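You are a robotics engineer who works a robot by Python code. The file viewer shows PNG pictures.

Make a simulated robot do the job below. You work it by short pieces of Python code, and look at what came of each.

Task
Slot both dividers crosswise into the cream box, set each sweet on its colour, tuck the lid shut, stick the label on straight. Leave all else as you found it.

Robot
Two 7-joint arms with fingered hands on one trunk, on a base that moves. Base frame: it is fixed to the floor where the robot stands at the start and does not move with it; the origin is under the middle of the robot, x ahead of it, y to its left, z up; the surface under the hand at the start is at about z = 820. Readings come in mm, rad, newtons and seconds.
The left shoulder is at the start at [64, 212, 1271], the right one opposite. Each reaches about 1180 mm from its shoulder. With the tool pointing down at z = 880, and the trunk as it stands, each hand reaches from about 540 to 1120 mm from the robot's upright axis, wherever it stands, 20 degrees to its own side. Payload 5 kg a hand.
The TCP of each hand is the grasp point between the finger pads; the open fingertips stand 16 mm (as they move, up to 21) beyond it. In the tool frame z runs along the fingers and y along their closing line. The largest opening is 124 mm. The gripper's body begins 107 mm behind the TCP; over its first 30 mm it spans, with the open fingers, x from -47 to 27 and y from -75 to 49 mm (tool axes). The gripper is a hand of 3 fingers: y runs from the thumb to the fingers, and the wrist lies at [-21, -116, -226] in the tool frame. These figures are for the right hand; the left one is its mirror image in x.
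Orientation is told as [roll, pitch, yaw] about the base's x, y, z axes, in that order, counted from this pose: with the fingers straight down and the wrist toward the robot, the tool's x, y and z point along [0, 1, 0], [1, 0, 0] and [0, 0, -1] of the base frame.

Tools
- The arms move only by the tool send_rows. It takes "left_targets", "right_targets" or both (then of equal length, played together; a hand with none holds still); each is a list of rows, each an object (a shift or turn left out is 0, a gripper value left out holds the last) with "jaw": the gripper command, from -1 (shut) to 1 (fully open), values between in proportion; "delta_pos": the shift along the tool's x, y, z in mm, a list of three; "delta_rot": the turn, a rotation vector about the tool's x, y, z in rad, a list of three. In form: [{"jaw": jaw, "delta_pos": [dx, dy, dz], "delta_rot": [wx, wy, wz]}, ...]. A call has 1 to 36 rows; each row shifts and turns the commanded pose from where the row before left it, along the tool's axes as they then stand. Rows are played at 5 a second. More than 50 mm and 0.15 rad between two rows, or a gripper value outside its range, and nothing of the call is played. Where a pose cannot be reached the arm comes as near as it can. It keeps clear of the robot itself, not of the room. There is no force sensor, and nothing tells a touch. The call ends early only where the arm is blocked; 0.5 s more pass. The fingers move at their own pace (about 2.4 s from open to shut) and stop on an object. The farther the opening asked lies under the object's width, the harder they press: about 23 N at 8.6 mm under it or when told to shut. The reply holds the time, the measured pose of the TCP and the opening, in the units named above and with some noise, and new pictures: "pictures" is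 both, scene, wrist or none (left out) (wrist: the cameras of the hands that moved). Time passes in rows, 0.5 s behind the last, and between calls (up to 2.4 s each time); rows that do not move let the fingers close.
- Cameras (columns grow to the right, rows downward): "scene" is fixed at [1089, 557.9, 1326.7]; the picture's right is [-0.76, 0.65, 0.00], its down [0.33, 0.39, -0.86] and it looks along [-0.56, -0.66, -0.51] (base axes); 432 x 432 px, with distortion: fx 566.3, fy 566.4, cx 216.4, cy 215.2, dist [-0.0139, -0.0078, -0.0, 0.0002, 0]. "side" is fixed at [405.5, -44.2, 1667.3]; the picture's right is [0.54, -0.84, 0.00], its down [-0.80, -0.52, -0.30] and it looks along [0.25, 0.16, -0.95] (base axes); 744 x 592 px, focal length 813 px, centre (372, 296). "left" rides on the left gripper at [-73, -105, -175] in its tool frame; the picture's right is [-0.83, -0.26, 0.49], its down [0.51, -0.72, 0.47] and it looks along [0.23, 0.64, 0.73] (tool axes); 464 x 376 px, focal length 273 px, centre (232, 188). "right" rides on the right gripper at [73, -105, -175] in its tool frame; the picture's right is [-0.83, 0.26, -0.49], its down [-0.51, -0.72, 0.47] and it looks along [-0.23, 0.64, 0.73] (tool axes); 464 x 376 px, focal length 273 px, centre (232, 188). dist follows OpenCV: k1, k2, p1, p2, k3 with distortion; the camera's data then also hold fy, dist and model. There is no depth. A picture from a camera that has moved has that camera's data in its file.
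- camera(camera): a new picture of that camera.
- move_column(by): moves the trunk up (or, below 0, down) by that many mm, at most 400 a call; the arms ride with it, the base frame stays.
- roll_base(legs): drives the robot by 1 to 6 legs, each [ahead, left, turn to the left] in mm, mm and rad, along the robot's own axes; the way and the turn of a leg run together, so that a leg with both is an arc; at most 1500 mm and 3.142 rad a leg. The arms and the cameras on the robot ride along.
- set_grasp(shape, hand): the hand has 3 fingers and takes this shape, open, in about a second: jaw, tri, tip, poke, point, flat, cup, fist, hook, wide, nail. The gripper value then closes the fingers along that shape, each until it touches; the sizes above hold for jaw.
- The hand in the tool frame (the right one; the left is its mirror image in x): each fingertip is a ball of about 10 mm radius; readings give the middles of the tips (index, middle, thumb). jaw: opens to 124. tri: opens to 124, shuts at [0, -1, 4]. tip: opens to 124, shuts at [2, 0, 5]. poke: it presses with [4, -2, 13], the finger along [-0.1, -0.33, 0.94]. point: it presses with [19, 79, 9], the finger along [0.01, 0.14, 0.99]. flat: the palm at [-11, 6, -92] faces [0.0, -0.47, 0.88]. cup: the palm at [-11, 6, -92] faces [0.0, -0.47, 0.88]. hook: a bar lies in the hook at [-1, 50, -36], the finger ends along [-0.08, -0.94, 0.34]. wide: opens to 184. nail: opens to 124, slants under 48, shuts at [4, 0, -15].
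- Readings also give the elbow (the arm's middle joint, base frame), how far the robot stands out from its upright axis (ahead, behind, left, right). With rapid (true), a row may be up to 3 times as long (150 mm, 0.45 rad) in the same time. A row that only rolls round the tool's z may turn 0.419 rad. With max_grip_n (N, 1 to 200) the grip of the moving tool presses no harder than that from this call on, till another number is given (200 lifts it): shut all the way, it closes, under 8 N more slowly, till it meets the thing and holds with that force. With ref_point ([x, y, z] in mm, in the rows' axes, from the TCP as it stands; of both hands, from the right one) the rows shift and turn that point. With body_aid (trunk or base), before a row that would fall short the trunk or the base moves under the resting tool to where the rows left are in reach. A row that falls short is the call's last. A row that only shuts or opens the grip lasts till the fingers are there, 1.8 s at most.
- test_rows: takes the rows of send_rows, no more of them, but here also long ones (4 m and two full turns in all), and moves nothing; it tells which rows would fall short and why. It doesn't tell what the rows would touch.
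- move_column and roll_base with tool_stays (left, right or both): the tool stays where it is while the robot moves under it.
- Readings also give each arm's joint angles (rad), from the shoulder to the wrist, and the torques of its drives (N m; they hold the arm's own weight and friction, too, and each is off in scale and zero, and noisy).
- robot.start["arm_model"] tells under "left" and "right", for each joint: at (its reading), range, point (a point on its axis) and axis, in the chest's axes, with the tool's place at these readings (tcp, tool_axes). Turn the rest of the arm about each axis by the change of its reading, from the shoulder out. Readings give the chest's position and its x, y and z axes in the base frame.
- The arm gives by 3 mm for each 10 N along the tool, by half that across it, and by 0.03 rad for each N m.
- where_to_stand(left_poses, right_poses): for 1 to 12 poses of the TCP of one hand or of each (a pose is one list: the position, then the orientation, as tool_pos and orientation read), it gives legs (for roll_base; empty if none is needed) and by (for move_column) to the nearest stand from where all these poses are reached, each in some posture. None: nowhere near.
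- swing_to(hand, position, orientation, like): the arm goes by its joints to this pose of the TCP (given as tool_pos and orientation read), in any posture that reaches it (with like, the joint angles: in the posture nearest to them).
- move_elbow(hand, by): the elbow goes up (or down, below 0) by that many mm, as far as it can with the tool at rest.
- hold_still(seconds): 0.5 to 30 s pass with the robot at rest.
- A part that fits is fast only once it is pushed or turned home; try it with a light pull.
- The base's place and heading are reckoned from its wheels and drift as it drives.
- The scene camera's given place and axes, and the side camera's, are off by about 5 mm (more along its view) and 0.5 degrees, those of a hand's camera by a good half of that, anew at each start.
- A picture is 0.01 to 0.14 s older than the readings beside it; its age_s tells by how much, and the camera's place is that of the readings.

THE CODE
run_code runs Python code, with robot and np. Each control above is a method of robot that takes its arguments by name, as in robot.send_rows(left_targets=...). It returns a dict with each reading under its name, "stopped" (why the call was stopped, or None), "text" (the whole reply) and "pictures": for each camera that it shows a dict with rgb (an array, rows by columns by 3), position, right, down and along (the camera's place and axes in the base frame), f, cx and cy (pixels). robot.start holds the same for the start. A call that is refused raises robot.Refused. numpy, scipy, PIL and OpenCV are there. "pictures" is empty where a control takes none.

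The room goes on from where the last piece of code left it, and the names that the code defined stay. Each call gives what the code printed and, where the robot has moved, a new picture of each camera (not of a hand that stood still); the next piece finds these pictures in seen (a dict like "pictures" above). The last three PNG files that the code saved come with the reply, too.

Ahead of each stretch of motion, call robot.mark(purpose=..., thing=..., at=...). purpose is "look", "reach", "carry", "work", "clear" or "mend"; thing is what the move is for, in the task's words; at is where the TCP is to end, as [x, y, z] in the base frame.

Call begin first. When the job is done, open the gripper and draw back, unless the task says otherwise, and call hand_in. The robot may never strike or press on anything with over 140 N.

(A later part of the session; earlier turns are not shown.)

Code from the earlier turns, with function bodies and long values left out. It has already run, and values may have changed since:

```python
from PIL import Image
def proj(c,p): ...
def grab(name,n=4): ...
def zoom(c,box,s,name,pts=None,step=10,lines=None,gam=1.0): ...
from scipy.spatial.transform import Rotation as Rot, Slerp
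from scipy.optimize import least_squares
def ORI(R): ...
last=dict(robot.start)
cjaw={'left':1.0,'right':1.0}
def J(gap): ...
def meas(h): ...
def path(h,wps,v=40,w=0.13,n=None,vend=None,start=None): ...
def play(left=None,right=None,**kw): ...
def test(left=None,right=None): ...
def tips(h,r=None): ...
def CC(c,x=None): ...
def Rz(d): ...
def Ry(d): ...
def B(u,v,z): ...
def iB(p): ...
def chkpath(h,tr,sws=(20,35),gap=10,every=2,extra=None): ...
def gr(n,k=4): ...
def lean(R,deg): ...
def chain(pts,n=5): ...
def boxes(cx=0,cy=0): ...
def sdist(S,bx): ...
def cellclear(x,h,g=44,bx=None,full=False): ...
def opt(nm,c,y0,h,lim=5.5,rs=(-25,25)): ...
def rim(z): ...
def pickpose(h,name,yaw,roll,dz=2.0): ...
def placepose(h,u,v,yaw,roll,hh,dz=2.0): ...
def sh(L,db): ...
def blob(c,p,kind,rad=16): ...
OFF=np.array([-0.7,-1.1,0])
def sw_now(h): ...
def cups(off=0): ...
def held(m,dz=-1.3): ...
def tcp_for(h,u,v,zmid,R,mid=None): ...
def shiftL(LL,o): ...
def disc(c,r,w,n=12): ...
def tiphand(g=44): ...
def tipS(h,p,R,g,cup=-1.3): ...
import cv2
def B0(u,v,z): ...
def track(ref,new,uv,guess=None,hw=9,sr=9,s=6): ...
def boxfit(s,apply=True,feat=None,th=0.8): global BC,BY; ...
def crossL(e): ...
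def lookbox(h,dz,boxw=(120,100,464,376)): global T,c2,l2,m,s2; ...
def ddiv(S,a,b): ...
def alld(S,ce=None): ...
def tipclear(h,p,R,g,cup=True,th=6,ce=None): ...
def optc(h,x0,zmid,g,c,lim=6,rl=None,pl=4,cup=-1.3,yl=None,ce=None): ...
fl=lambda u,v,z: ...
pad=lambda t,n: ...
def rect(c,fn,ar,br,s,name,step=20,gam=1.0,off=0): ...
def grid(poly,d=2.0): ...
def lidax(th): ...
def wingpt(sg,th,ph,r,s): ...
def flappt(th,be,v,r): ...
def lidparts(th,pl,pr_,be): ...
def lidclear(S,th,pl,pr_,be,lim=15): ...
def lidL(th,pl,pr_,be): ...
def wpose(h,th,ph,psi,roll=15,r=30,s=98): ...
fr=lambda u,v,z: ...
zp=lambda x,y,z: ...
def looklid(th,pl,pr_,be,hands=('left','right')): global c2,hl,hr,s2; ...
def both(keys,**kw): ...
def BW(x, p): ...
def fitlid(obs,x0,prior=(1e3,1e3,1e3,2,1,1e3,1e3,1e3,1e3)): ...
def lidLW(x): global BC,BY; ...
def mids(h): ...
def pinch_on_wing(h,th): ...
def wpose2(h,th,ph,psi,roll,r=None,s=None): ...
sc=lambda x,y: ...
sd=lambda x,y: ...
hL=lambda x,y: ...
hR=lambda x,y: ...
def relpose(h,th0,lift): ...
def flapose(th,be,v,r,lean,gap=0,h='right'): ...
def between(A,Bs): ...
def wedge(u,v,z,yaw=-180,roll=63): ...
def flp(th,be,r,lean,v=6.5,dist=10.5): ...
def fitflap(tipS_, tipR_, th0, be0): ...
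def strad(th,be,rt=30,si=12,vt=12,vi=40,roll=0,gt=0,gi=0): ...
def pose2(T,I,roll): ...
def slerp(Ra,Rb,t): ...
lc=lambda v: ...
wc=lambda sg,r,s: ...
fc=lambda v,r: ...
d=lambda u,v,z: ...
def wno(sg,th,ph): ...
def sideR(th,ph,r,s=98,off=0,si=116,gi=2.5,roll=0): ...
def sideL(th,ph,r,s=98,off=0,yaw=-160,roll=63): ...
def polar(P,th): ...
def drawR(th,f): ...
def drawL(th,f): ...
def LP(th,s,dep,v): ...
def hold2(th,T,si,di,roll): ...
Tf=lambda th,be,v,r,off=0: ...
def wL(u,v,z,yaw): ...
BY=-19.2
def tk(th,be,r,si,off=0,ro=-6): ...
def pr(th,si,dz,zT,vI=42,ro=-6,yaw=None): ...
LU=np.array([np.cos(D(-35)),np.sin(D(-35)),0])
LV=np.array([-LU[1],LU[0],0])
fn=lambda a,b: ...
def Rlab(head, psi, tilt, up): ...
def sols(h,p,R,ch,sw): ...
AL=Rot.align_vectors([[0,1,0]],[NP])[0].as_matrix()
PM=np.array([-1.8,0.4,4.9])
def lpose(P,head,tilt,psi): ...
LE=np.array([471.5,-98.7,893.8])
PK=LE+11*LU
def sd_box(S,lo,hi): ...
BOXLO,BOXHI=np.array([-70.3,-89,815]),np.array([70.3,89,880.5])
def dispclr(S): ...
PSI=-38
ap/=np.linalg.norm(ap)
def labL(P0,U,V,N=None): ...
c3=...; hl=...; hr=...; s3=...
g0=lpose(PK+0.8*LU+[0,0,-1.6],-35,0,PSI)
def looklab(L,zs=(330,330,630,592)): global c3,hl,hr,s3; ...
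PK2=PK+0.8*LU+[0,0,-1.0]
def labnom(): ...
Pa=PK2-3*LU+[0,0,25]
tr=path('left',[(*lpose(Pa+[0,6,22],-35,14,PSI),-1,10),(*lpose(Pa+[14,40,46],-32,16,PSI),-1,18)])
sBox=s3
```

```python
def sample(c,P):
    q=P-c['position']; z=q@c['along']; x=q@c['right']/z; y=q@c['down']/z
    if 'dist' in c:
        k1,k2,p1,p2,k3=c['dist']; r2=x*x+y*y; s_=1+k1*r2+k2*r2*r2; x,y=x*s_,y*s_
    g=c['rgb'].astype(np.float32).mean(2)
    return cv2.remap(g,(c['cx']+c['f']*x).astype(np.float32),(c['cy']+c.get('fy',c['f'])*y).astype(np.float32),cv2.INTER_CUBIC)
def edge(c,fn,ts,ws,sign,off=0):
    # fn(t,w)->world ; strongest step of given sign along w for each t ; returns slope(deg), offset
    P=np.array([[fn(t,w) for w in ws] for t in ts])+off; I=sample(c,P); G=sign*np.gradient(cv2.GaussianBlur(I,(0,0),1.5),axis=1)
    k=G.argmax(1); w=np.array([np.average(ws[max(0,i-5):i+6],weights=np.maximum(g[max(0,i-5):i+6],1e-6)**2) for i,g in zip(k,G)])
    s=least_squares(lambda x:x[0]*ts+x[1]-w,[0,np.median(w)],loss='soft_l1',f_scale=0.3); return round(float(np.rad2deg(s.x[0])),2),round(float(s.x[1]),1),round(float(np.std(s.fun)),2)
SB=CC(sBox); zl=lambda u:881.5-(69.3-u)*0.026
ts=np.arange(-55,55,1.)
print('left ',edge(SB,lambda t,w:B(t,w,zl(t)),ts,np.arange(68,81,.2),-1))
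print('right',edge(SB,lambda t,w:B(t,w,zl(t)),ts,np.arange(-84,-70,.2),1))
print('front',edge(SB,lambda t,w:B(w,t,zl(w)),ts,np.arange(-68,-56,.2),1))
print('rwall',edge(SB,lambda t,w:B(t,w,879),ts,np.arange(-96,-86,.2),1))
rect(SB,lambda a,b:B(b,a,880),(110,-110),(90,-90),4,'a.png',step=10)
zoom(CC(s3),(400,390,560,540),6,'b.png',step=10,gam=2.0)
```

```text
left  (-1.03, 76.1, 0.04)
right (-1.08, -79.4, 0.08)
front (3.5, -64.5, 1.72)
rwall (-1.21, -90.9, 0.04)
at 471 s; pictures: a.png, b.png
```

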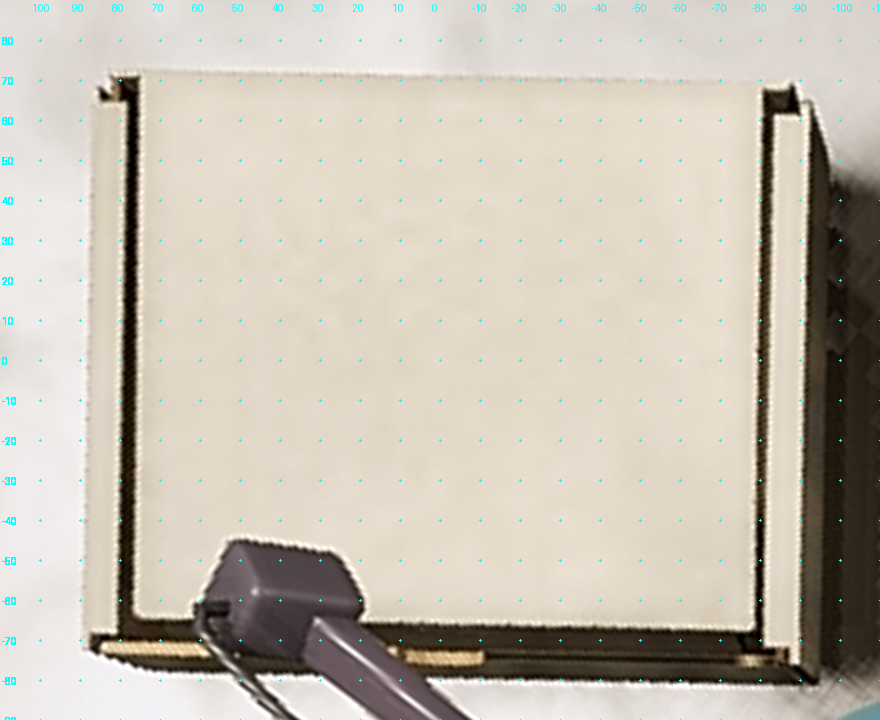

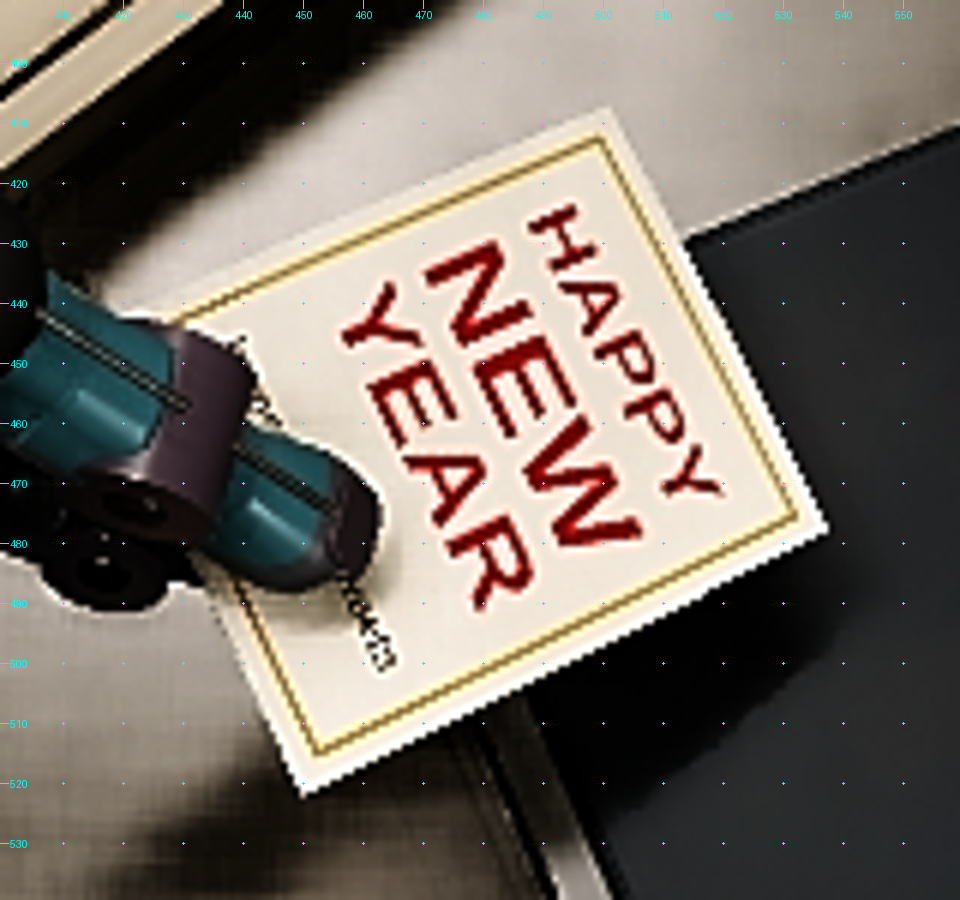

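```python
BC=B(0,-1.6,0); BY=-20.27
def tri3(obs):
    def res(P): return np.concatenate([proj(c,P+o)-np.array(uv) for c,o,uv in obs])
    s=least_squares(res,B(0,0,900.)); return s.x,np.round(s.fun,1)
S3,C3,HL=CC(s3),CC(c3),CC(hl)
hLz=lambda x,y:(140+x/3-.5,100+y/3-.5); scz=lambda x,y:(140+x/4.6-.5,100+y/4.6-.5)
FL,r1=tri3([(S3,0,(501,407.5)),(C3,0,scz(305,316)),(HL,OFF,hLz(610,382))])
FR,r2=tri3([(S3,0,(537.5,478)),(C3,0,scz(279,233)),(HL,OFF,hLz(472,488))])
print(FL,r1,FR,r2); e=FL-FR; print('width',np.linalg.norm(e),'heading',np.rad2deg(np.arctan2(e[1],e[0]))-90,'roll',np.rad2deg(np.arcsin(e[2]/np.linalg.norm(e))))
p,R=meas('left'); P=p+R@PM-OFF; Rl=R@AL.T@Rlab(0,PSI,0,-1).T
print('nominal heading',np.rad2deg(np.arctan2(Rl[1,1],Rl[0,1]))-90,'roll',np.rad2deg(np.arcsin(Rl[2,1])),'tilt',np.rad2deg(np.arcsin(-Rl[2,0])))
print('far mid in label frame',Rl.T@((FL+FR)/2-P),'edge dir',Rl.T@e/np.linalg.norm(e))
FM=Rl.T@((FL+FR)/2-P)
```

```text
[578.5 -76.7 928.8] [-0.1  0.3 -0.1 -0.6  0.3 -0.3] [ 541.1 -135.9  929.4] [ 0.2  0.3  0.6 -0.9  0.7 -0.5]
width 70.02014541308353 heading -32.244066116606156 roll -0.4219500862282584
nominal heading -32.1980899064485 roll 0.025102008772473604 tilt 16.001865930765995
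far mid in label frame [ 87.8   0.2 -12.6] edge dir [ 0.  1. -0.]
at 471 s; pictures: none, as the robot has not moved
```

```python
def farP(u,v,z,tilt,head=None):
    head=BY if head is None else head
    return lpose(B(u,v,z)-Rz(head)@Ry(tilt)@FM,head,tilt,PSI)
hv=farP(53,0,890,18); mid=farP(35,-45,918,17,-24)
tr=path('left',[(*mid,-1),(*farP(52,-3,900,18),-1,20),(hv[0],hv[1],-1,7)],v=26)
print(len(tr),[round(float(sd_box(tipS('left',p_,R_,0,None),BOXLO,BOXHI).min())) for p_,R_,j in tr])
fin=lpose(B(-29,0,908.5),BY,23,PSI); print([round(float(sd_box(tipS('left',*fin,g,None),BOXLO,BOXHI).min()),1) for g in(0,12)])
rr=test(left=tr+[(*fin,-1)])
def labbent(h='left'):
    p,R=meas('left'); Rl=R@AL.T@Rlab(0,PSI,0,-1).T; P=p+R@PM-OFF
    a=np.linspace(-11.6,FM[0],8); z=FM[2]*np.clip((a-12)/(FM[0]-12),0,1)**1.4
    e1=[P+Rl@np.array([x,35,zz]) for x,zz in zip(a,z)]; e2=[P+Rl@np.array([x,-35,zz]) for x,zz in zip(a,z)]
    return [e1+e2[::-1]+e1[:1]]
TGT=[[B(u,v,zl(u)) for u,v in((-47,-35),(-47,35),(53,35),(53,-35),(-47,-35))]]
def looklab(L):
    global s3,c3,hl,hr
    s3=grab('side',4); c3=grab('scene',4); hl=gr('left',4); hr=gr('right',3); T=[t-OFF for t in tips('left')+tips('right')]
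    zoom(CC(hl),(160,120,464,376),2.3,'a.png',lines=shiftL(L,OFF),step=20); zoom(CC(hr),(0,80,304,336),2.3,'d.png',lines=shiftL(L,OFF),step=20)
    a,b=Image.open('a.png'),Image.open('d.png'); im=Image.new('RGB',(a.width*2,a.height)); im.paste(a,(0,0)); im.paste(b,(a.width,0)); im.save('a.png')
    import os; os.remove('d.png')
    zoom(CC(c3),(160,150,350,330),5,'b.png',lines=L,pts=T,step=20)
    zoom(CC(s3),(280,200,520,440),4,'c.png',lines=L,pts=T,step=20)
if 'every row' in rr['text']:
    play(left=tr,max_grip_n=12); print(sw_now('left'))
    looklab(labbent())
```

```text
11 [71, 64, 58, 56, 54, 51, 44, 35, 28, 23, 21]
[6.0, 1.8]
every row is in reach
left fingertips at the last pose, as now bent (base frame): [[586.0, 73.0, 902.0], [548.0, 124.0, 946.0], [592.0, 71.0, 918.0]]
t 473.0 stopped None
left [586.3, 72.4, 931.5] [ 51.1  61.1 173.7] gap 0.7 err [-1.8  0.1 -0.2] elbow [278.0, 609.9, 1141.2] q [0.628, 1.012, -1.023, 2.206, -1.895, 0.913, 0.124] tips [[-3.6, 8.3, 4.7], [13.4, -3.0, -69.3], [0.3, -8.6, 3.5]]
76
at 473 s; pictures: scene, left, side, a.png, b.png, c.png
```

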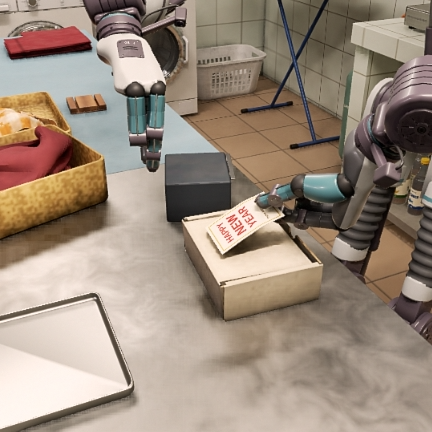

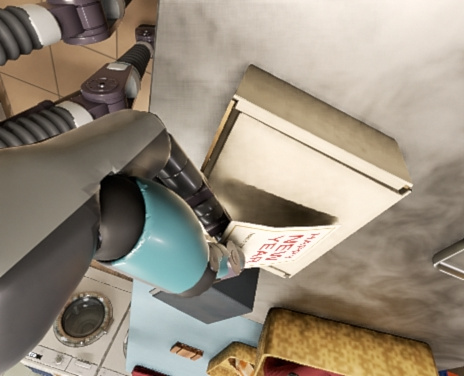

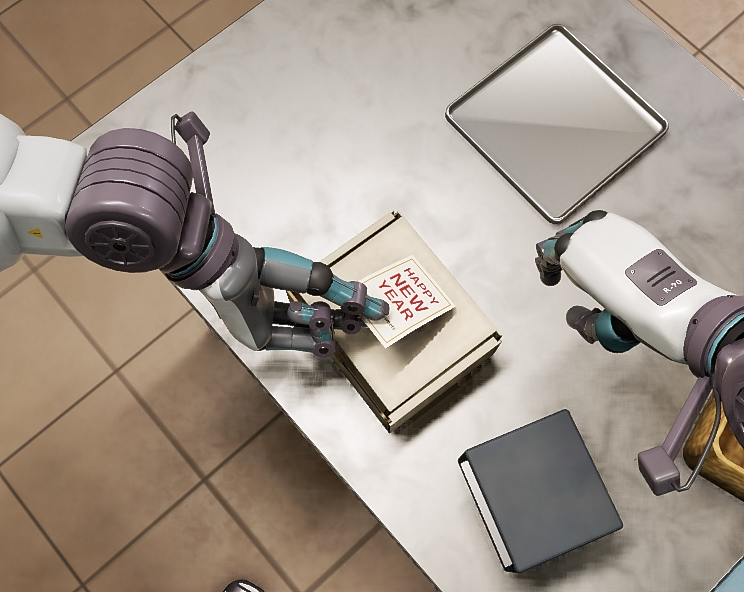

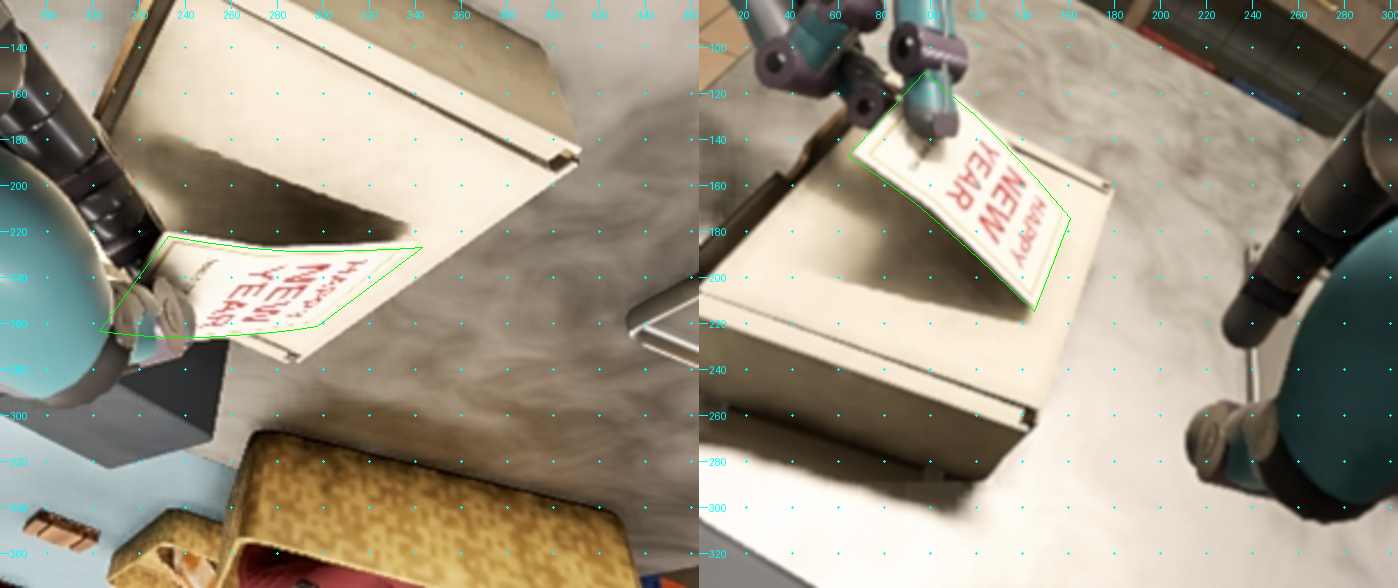

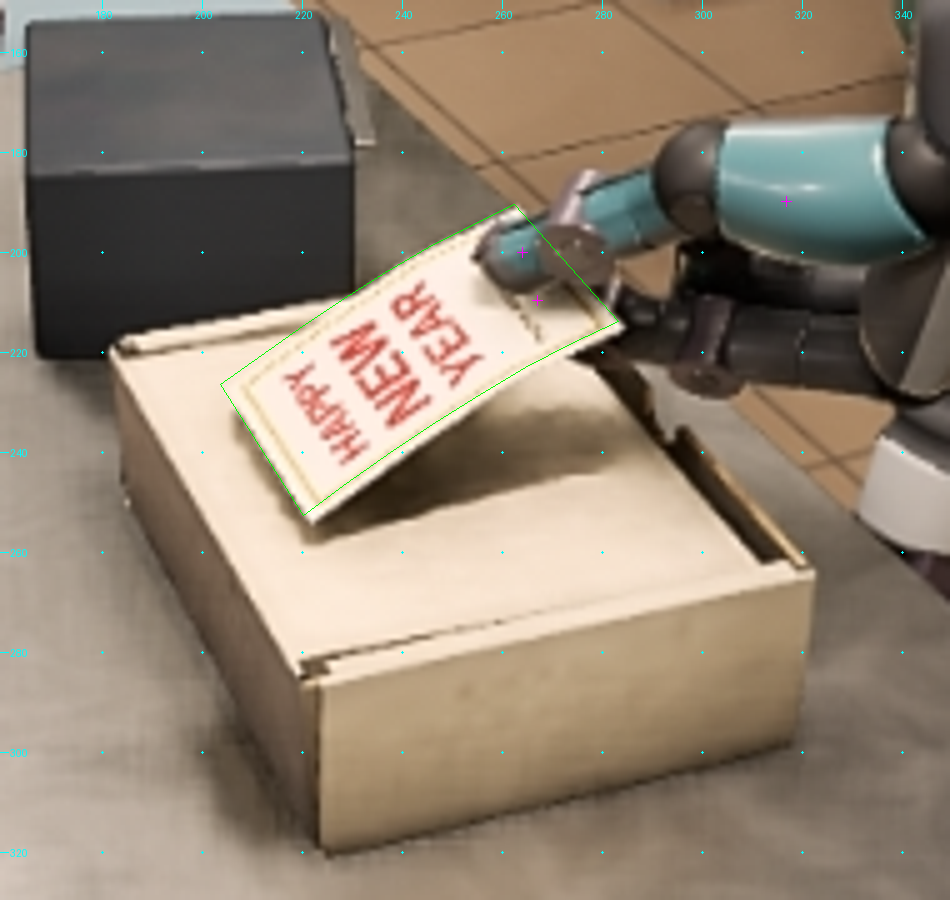

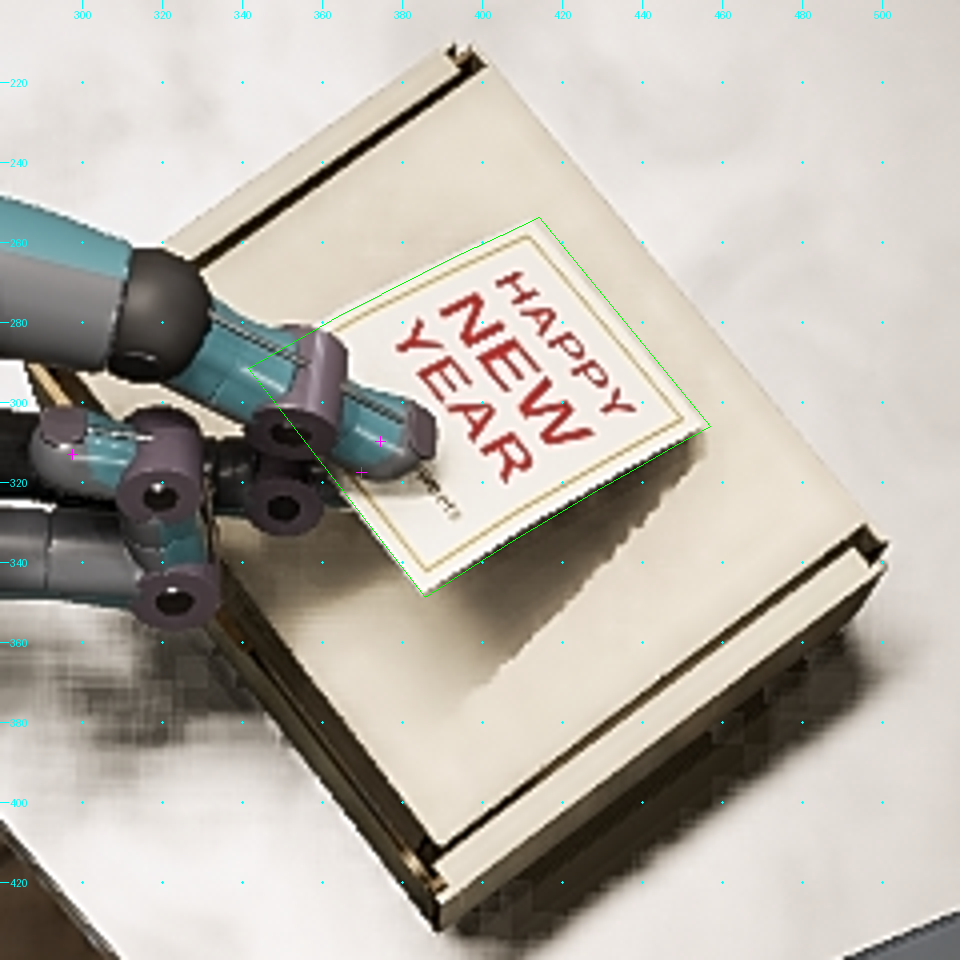

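```python
S3,C3,HL,HR=CC(s3),CC(c3),CC(hl),CC(hr)
scz=lambda x,y:(160+x/5-.5,150+y/5-.5); sdz=lambda x,y:(280+x/4-.5,200+y/4-.5); hLz=lambda x,y:(160+x/2.3-.5,120+y/2.3-.5); hRz=lambda x,y:((x-699)/2.3-.5,80+y/2.3-.5)
FL,r1=tri3([(S3,0,sdz(534,217)),(C3,0,scz(311,523)),(HL,OFF,hLz(419,245)),(HR,OFF,hRz(1069,216))])
FR,r2=tri3([(S3,0,sdz(705,427)),(C3,0,scz(224,387)),(HL,OFF,hLz(316,324)),(HR,OFF,hRz(1034,309))])
print(iB(FL),r1,iB(FR),r2)
zf=(FL[2]+FR[2])/2+2
print('gold far line',edge(S3,lambda t,w:B(w,t,zf+t*(FL[2]-FR[2])/70),np.arange(-26,26,.5),np.arange(40,52,.1),-1),edge(S3,lambda t,w:B(w,t,zf),np.arange(-26,26,.5),np.arange(40,52,.1),1))
ts=np.arange(-40,55,1.)
print('lid right',edge(S3,lambda t,w:B(t,w,zl(t)),ts,np.arange(-84,-70,.2),1),'left',edge(S3,lambda t,w:B(t,w,zl(t)),np.arange(0,55,1.),np.arange(68,81,.2),-1))
# lid height from its corners
for nm,ob in(('front-left',[(C3,0,scz(767,563)),(HL,OFF,(240.5,111.5))]),('back-right',[(S3,0,sdz(864,524)),(HR,OFF,hRz(1039,399)),(C3,0,scz(126,353))]),('front-right',[(SB,0,sdz(446,846)),(C3,0,(262.5,209.5))])):
    P_,r_=tri3(ob); print(nm,iB(P_),r_)
```

```text
[ 50.3  34.7 889.7] [-0.3  0.3 -0.5 -1.2  0.6 -0.5 -0.3  0.2] [ 50.4 -35.2 890.1] [ 0.  -0.3  0.2 -0.1  0.3  0.2 -0.5  0.3]
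gold far line (-0.56, 45.6, 0.07) (-0.66, 46.8, 0.07)
lid right (-0.08, -77.8, 0.06) left (0.01, 77.8, 0.03)
front-left [-65.8  79.3 875.9] [0. 0. 0. 0.]
back-right [ 67.8 -76.2 883.8] [-1.3 -1.5 -0.2  1.8  0.2 -1.3]
front-right [-63.  -78.2 872.1] [ 0.8 -0.2  1.4  0.2]
at 473 s; pictures: none, as the robot has not moved
```

```python
zl=lambda u:882.0-(69.3-u)*0.04
HD=BY-0.45
tI_,tT_=np.array(last['right_fingertips'][0]),np.array(last['right_fingertips'][2]); print(tI_,tT_)
def two(u,dz,v=0,roll=0):
    dd=np.linalg.norm(tI_-tT_); T=np.array([u,v-dd/2,zl(u)+0.5+10.3+dz]); I=np.array([u,v+dd/2,zl(u)+0.5+9.3+dz])
    y=(I-T)/np.linalg.norm(I-T); z=np.array([0,0,-1.])+y*y[2]; z/=np.linalg.norm(z)
    R=Rz(BY)@np.c_[np.cross(y,z),y,z]@Ry(roll)@Rot.align_vectors([[0,1,0]],[(tI_-tT_)/dd])[0].as_matrix()
    return B(*T)+OFF-R@tT_,R,None
tL=[(*lpose(B(u,0.2,z),HD,t_,PSI),-1) for u,z,t_ in((-25.3,927,18),(-24,923,18.2),(-24,919.5,18.8),(-25.5,915.5,19.8),(-27.3,911.5,21),(-28.5,908.5,22),(-28.8,907.5,22.3))]
a_=two(45,0)
tR=path('right',[(*two(68,52,-35)[:2],None),(*two(48,20,-2)[:2],None,20),(*two(45,4)[:2],None,8),(*two(44.5,-3.5)[:2],None,3.5)],v=28)
print(len(tL),len(tR),np.rad2deg(ORI(a_[1])),between(tipS('right',*a_[:2],24,None),tipS('left',*tL[-1][:2],0,None)))
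chkpath('right',tR+[two(-40,0)],sws=(45,65),gap=24)
rr=test(left=tL+[tL[-1]]*(len(tR)-len(tL)),right=tR)
if 'every row' in rr['text']:
    robot.mark(purpose='work',thing='label',at=tR[-1][0].tolist())
    play(left=tL,right=tR,max_grip_n=12); print(sw_now('left'),sw_now('right'))
    looklab(TGT)
    for h in('left','right'): print(h,[iB(t-OFF) for t in tips(h)],last[h+'_joint torques'])
```

```text
[ 2.2 21.   5.2] [ -0.8 -24.    3.3]
7 12 [-0.  -1.1 65.9] 51
right sw 45 arm {'disp': 78, 'lid': 0} e 0.0
right sw 65 arm {'lid': 0} e 0.0
right hand {'table': 57, 'lid': -15, 'walls': 0}
every row is in reach
left fingertips at the last pose, as now bent (base frame): [[587.0, 73.0, 900.0], [548.0, 124.0, 944.0], [592.0, 71.0, 917.0]]
right fingertips at the last pose, as now bent (base frame): [[667.0, 65.0, 887.0], [670.0, 35.0, 948.0], [650.0, 24.0, 888.0]]
t 475.9 stopped None
left [585.2, 73.1, 909.9] [ 48.8  56.7 171.5] gap 0.0 err [-1.2 -0.3 -0.4] elbow [287.6, 606.4, 1134.4] q [0.642, 0.984, -1.04, 2.159, -1.848, 0.969, 0.115] tips [[-3.6, 8.3, 4.7], [13.4, -3.0, -69.3], [-1.3, -8.7, 3.1]]
right [661.4, 46.1, 897.0] [ 0.3 -0.9 65.8] gap 25.0 err [1.9 0.3 4.9] elbow [392.2, -440.2, 1061.7] q [0.771, 0.581, -1.011, 1.927, 0.934, -1.103, -0.103] tips [[2.2, 21.0, 5.2], [-13.2, -3.3, -55.5], [-0.8, -24.0, 3.3]]
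75 56
left [array([-33.3,   0.1, 899.8]), array([-86.7,  34.5, 943. ]), array([-26.4,   1.2, 915.5])] [19.04, 19.36, 10.46, 13.67, 1.13, -0.61, -0.25]
right [array([ 46.2,  23.4, 892.1]), array([ 60.1,  -2.8, 952.4]), array([ 46.1, -21.7, 893.3])] [25.22, 3.85, 5.56, 3.68, 0.52, 0.4, 0.19]
at 476 s; pictures: scene, right, left, side, a.png, b.png, c.png
```

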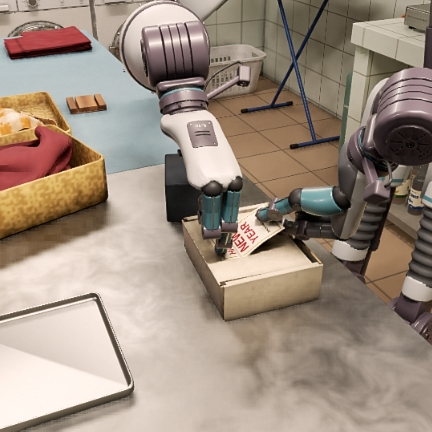

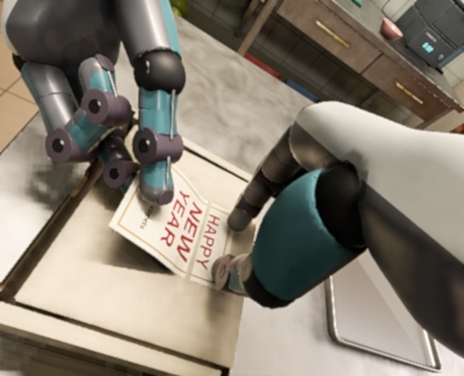

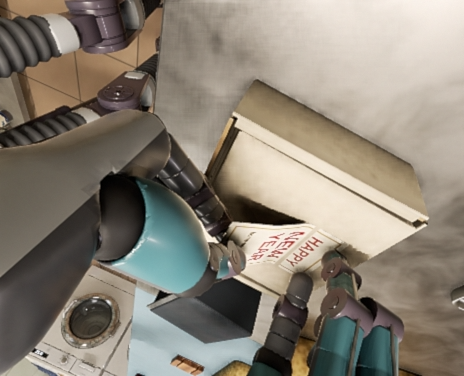

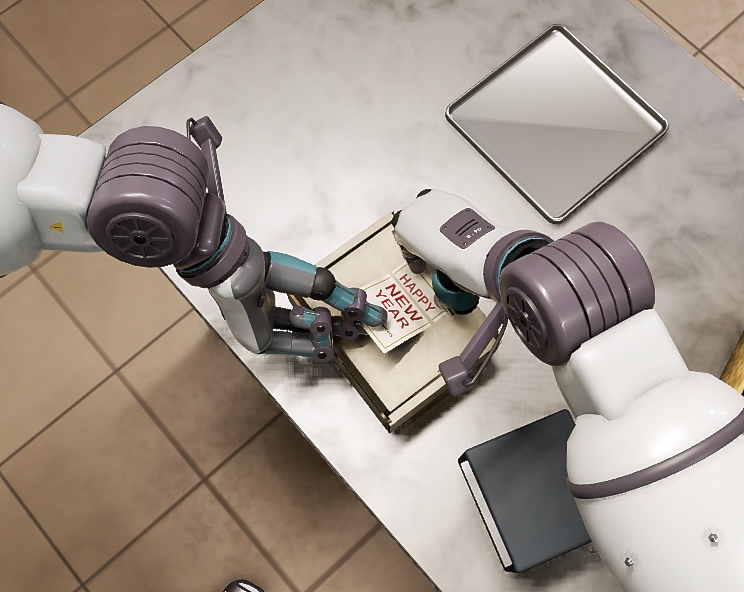

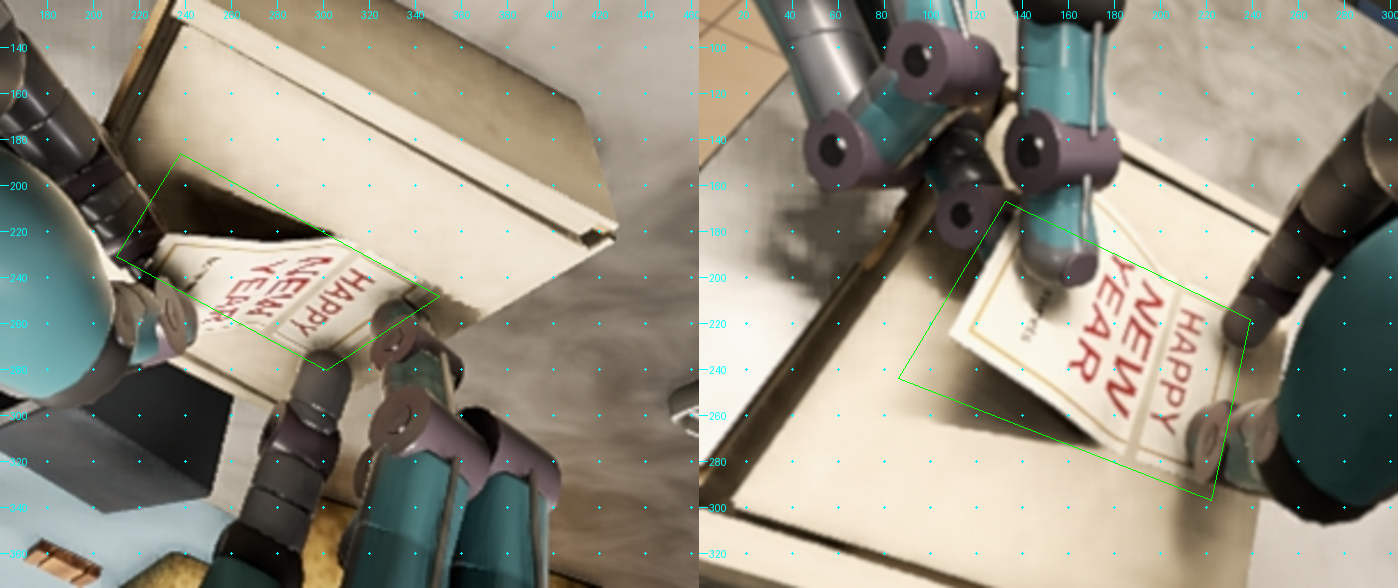

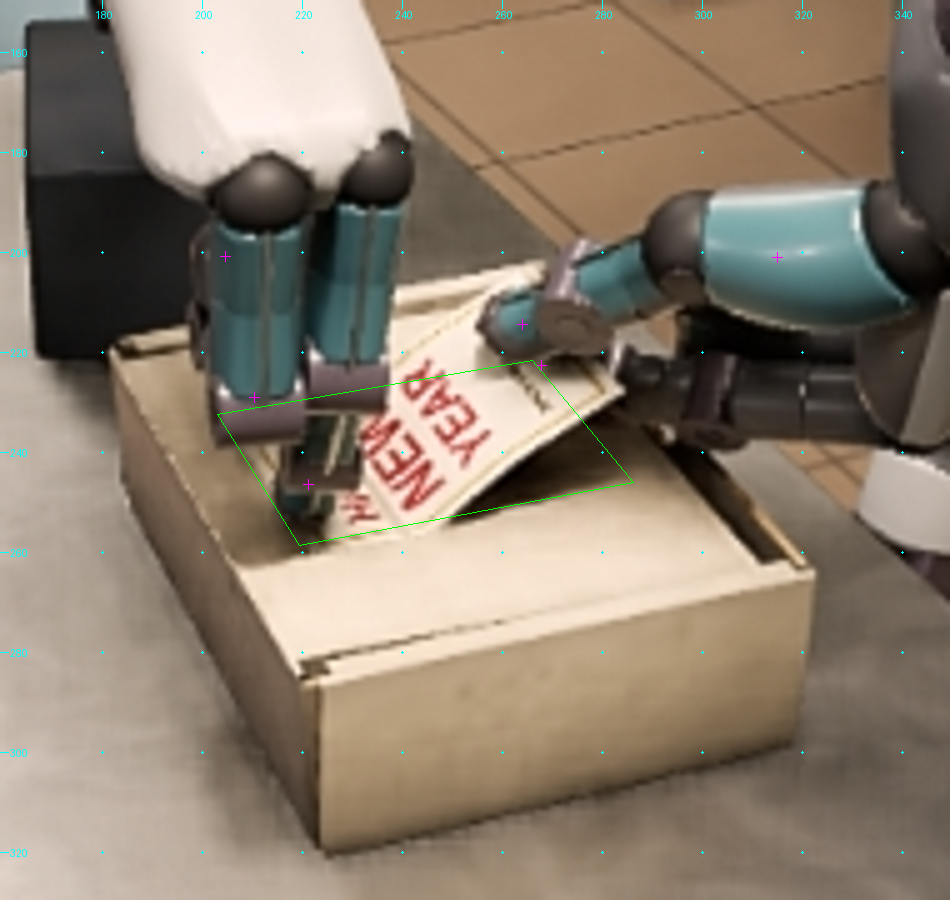

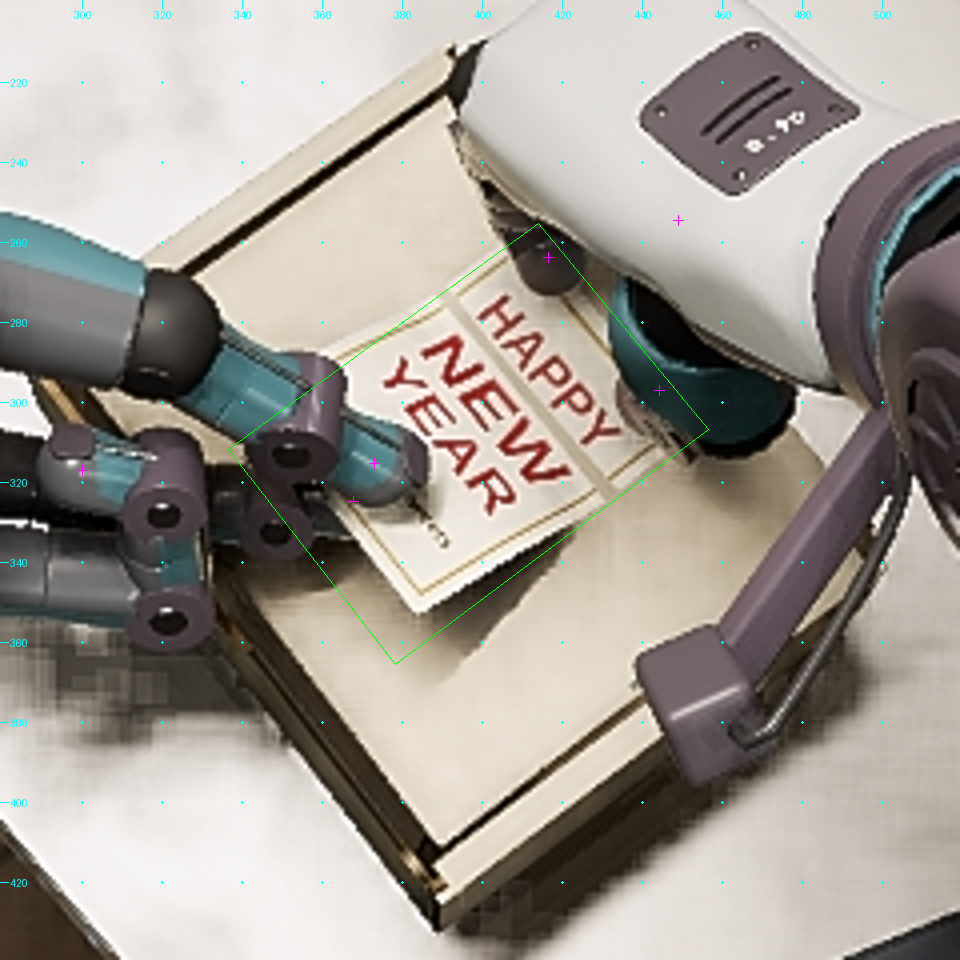

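```python
lp=lambda u,v,z,t_=22.3:lpose(B(u,v,z),HD,t_,PSI)
tL=[(*lp(-29.3,0.2,908.3),J(6)),(*lp(-30,0.2,909.5),J(13)),(*lp(-31,0.2,910),J(13))]
cj=cjaw['left']; cjaw['left']=J(13)
tL+=path('left',[(*lp(-44,2,909),J(13),7),(*lp(-62,7,907),J(13),12),(*lp(-92,18,900),J(13),18)],start=tL[-1][:2]); cjaw['left']=cj
print(len(tL),[round(float(sd_box(tipS('left',p_,R_,(j+1)*62,None),np.array([-73,-89,815]),np.array([70,89,879.5])).min()),1) for p_,R_,j in tL])
rr=test(left=tL)
if 'every row' in rr['text']:
    robot.mark(purpose='clear',thing='label',at=tL[-1][0].tolist())
    play(left=tL,max_grip_n=12); print(sw_now('left'))
    looklab(TGT)
    for h in('left','right'): print(h,[iB(t-OFF) for t in tips(h)],last[h+'_joint torques'])
```

```text
11 [4.4, 3.1, 3.6, 3.5, 3.2, 2.7, 3.2, 4.7, 6.2, 13.9, 19.3]
every row is in reach
left fingertips at the last pose, as now bent (base frame): [[533.0, 112.0, 893.0], [495.0, 163.0, 936.0], [540.0, 110.0, 909.0]]
t 479.6 stopped None
left [531.7, 113.2, 903.0] [ 49.   56.8 171.5] gap 14.5 err [-1.6  1.2  0.2] elbow [238.8, 640.4, 1171.1] q [0.546, 1.121, -1.035, 2.248, -1.852, 0.876, 0.079] tips [[-1.5, 16.3, 4.9], [12.8, -4.1, -55.9], [-0.2, -17.3, 2.9]]
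83
left [array([-102.6,   16.5,  887. ]), array([-140.6,   45.9,  931.8]), array([-86.6,  20.5, 916.3])] [15.28, 22.79, 9.48, 12.24, 0.76, -0.68, -0.21]
right [array([ 43.5,  25.1, 892.7]), array([ 57.1,  -1.8, 952.9]), array([ 41.8, -18. , 893.2])] [27.86, 6.97, 7.72, 2.4, -0.73, 0.15, -0.17]
at 480 s; pictures: scene, right, left, side, a.png, b.png, c.png
```

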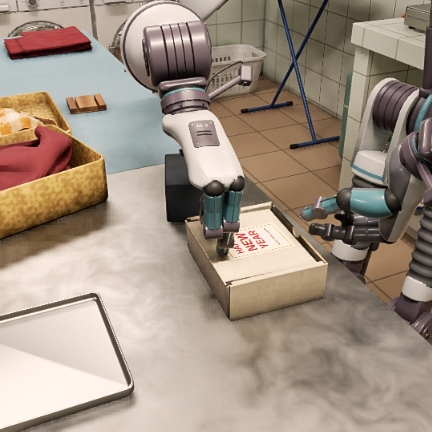

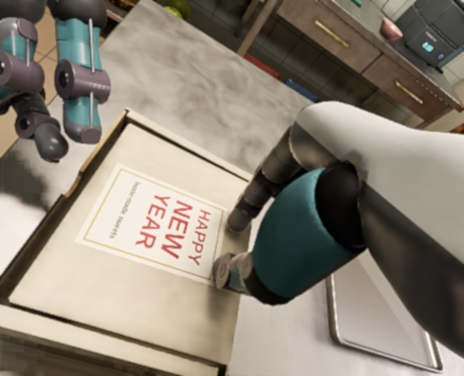

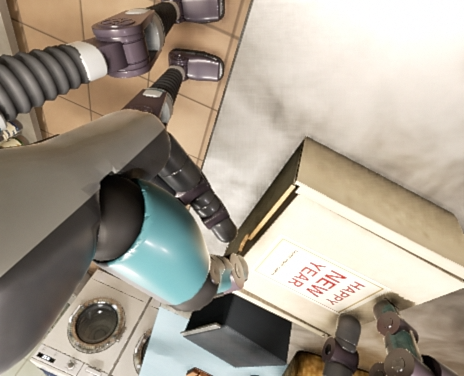

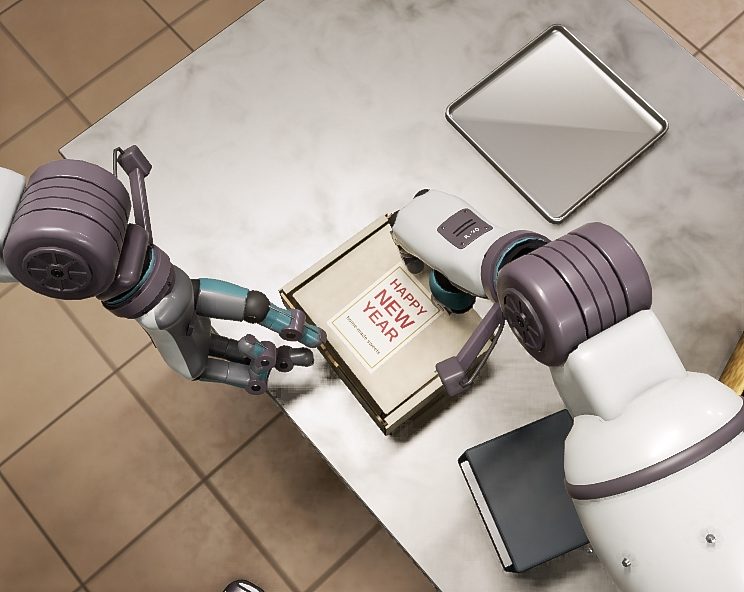

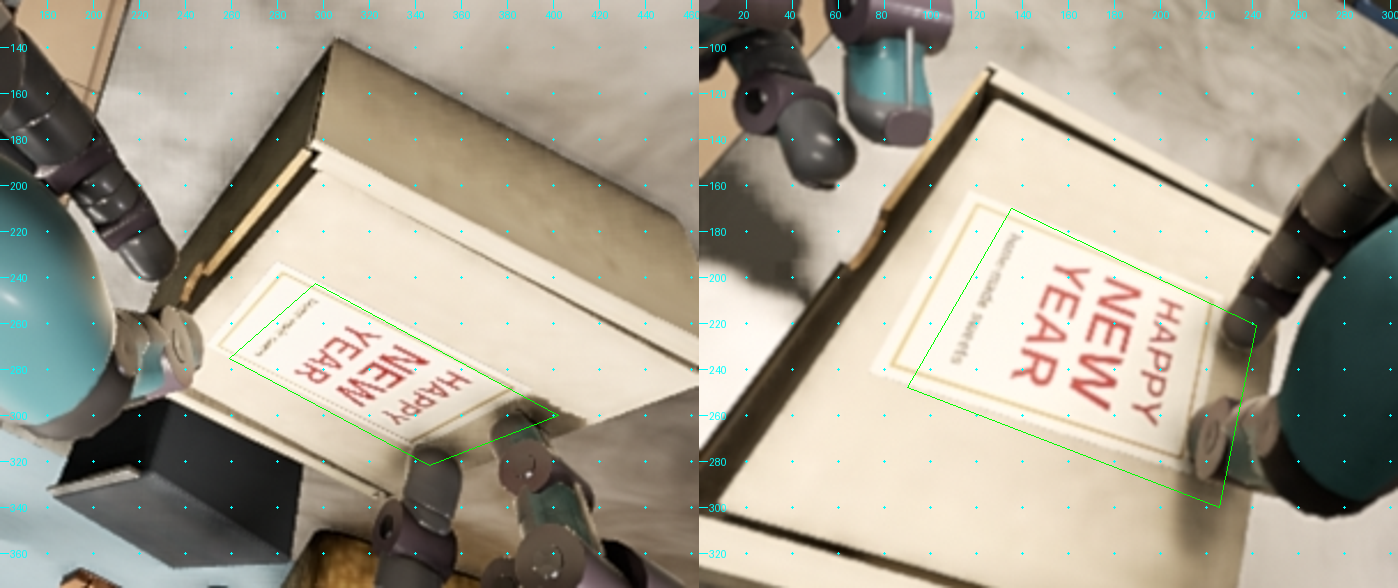

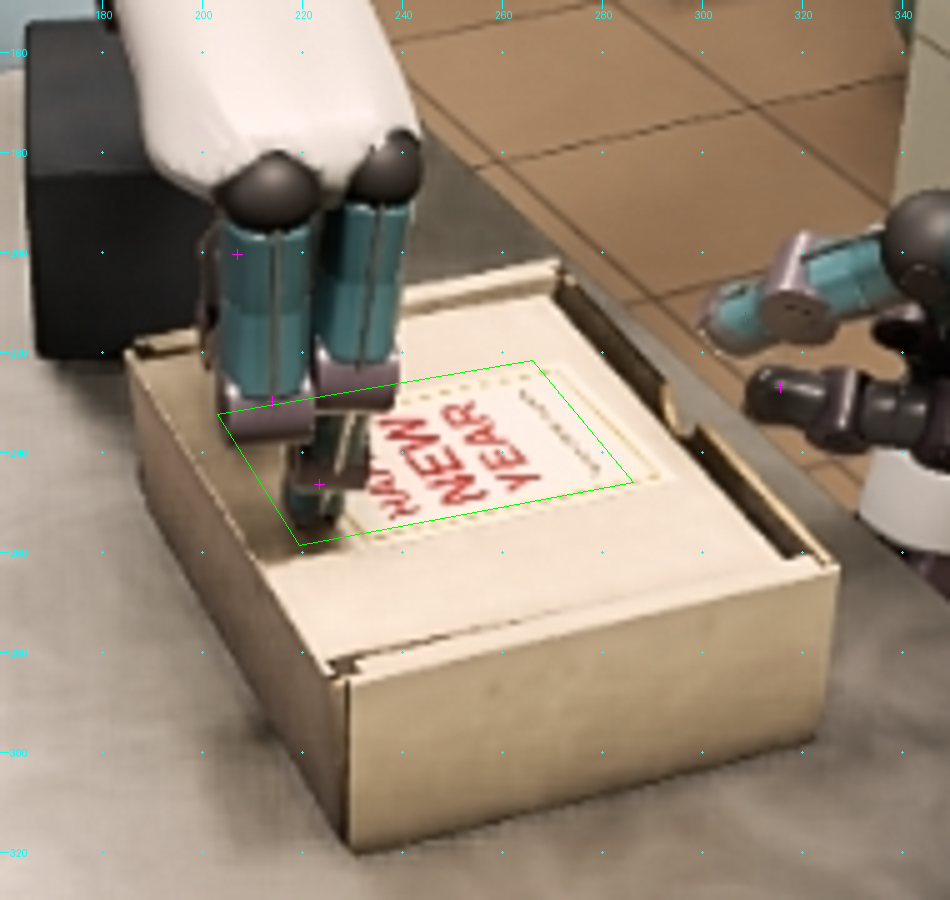

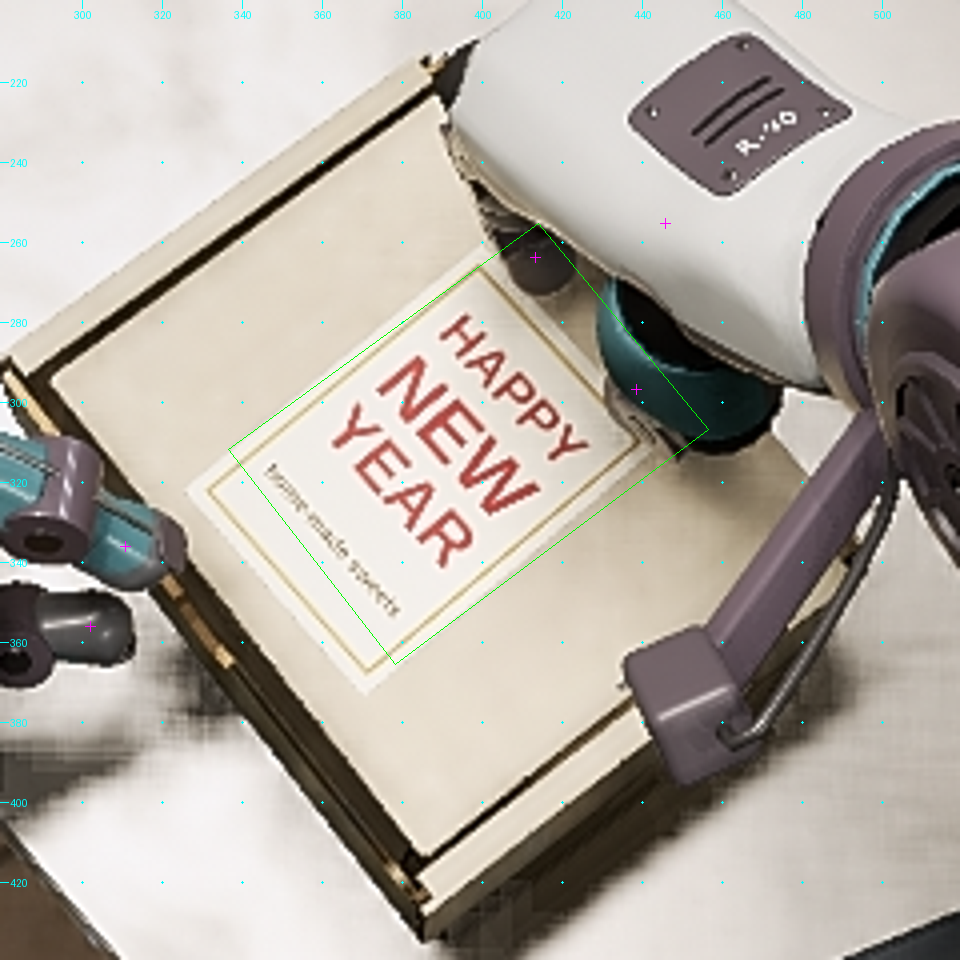

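```python
S3=CC(s3)
def boxnow(S3,apply=True):
    global BC,BY
    l=edge(S3,lambda t,w:B(t,w,zl(t)),np.arange(-55,40,1.),np.arange(68,88,.2),-1)
    r=edge(S3,lambda t,w:B(t,w,zl(t)),np.arange(-60,-25,1.),np.arange(-86,-68,.2),1)
    f=edge(S3,lambda t,w:B(w,t,zl(w)),np.arange(-70,-15,1.),np.arange(-76,-62,.2),1)
    print('left',l,'right',r,'front',f); return l,r,f
l,r,f=boxnow(S3)
rect(S3,lambda a,b:B(b,a,880.5),(110,-110),(90,-90),4.6,'a.png',step=10)
```

```text
left (0.7, 79.2, 0.04) right (1.14, -76.3, 0.04) front (-0.43, -71.2, 0.07)
at 480 s; pictures: a.png
```

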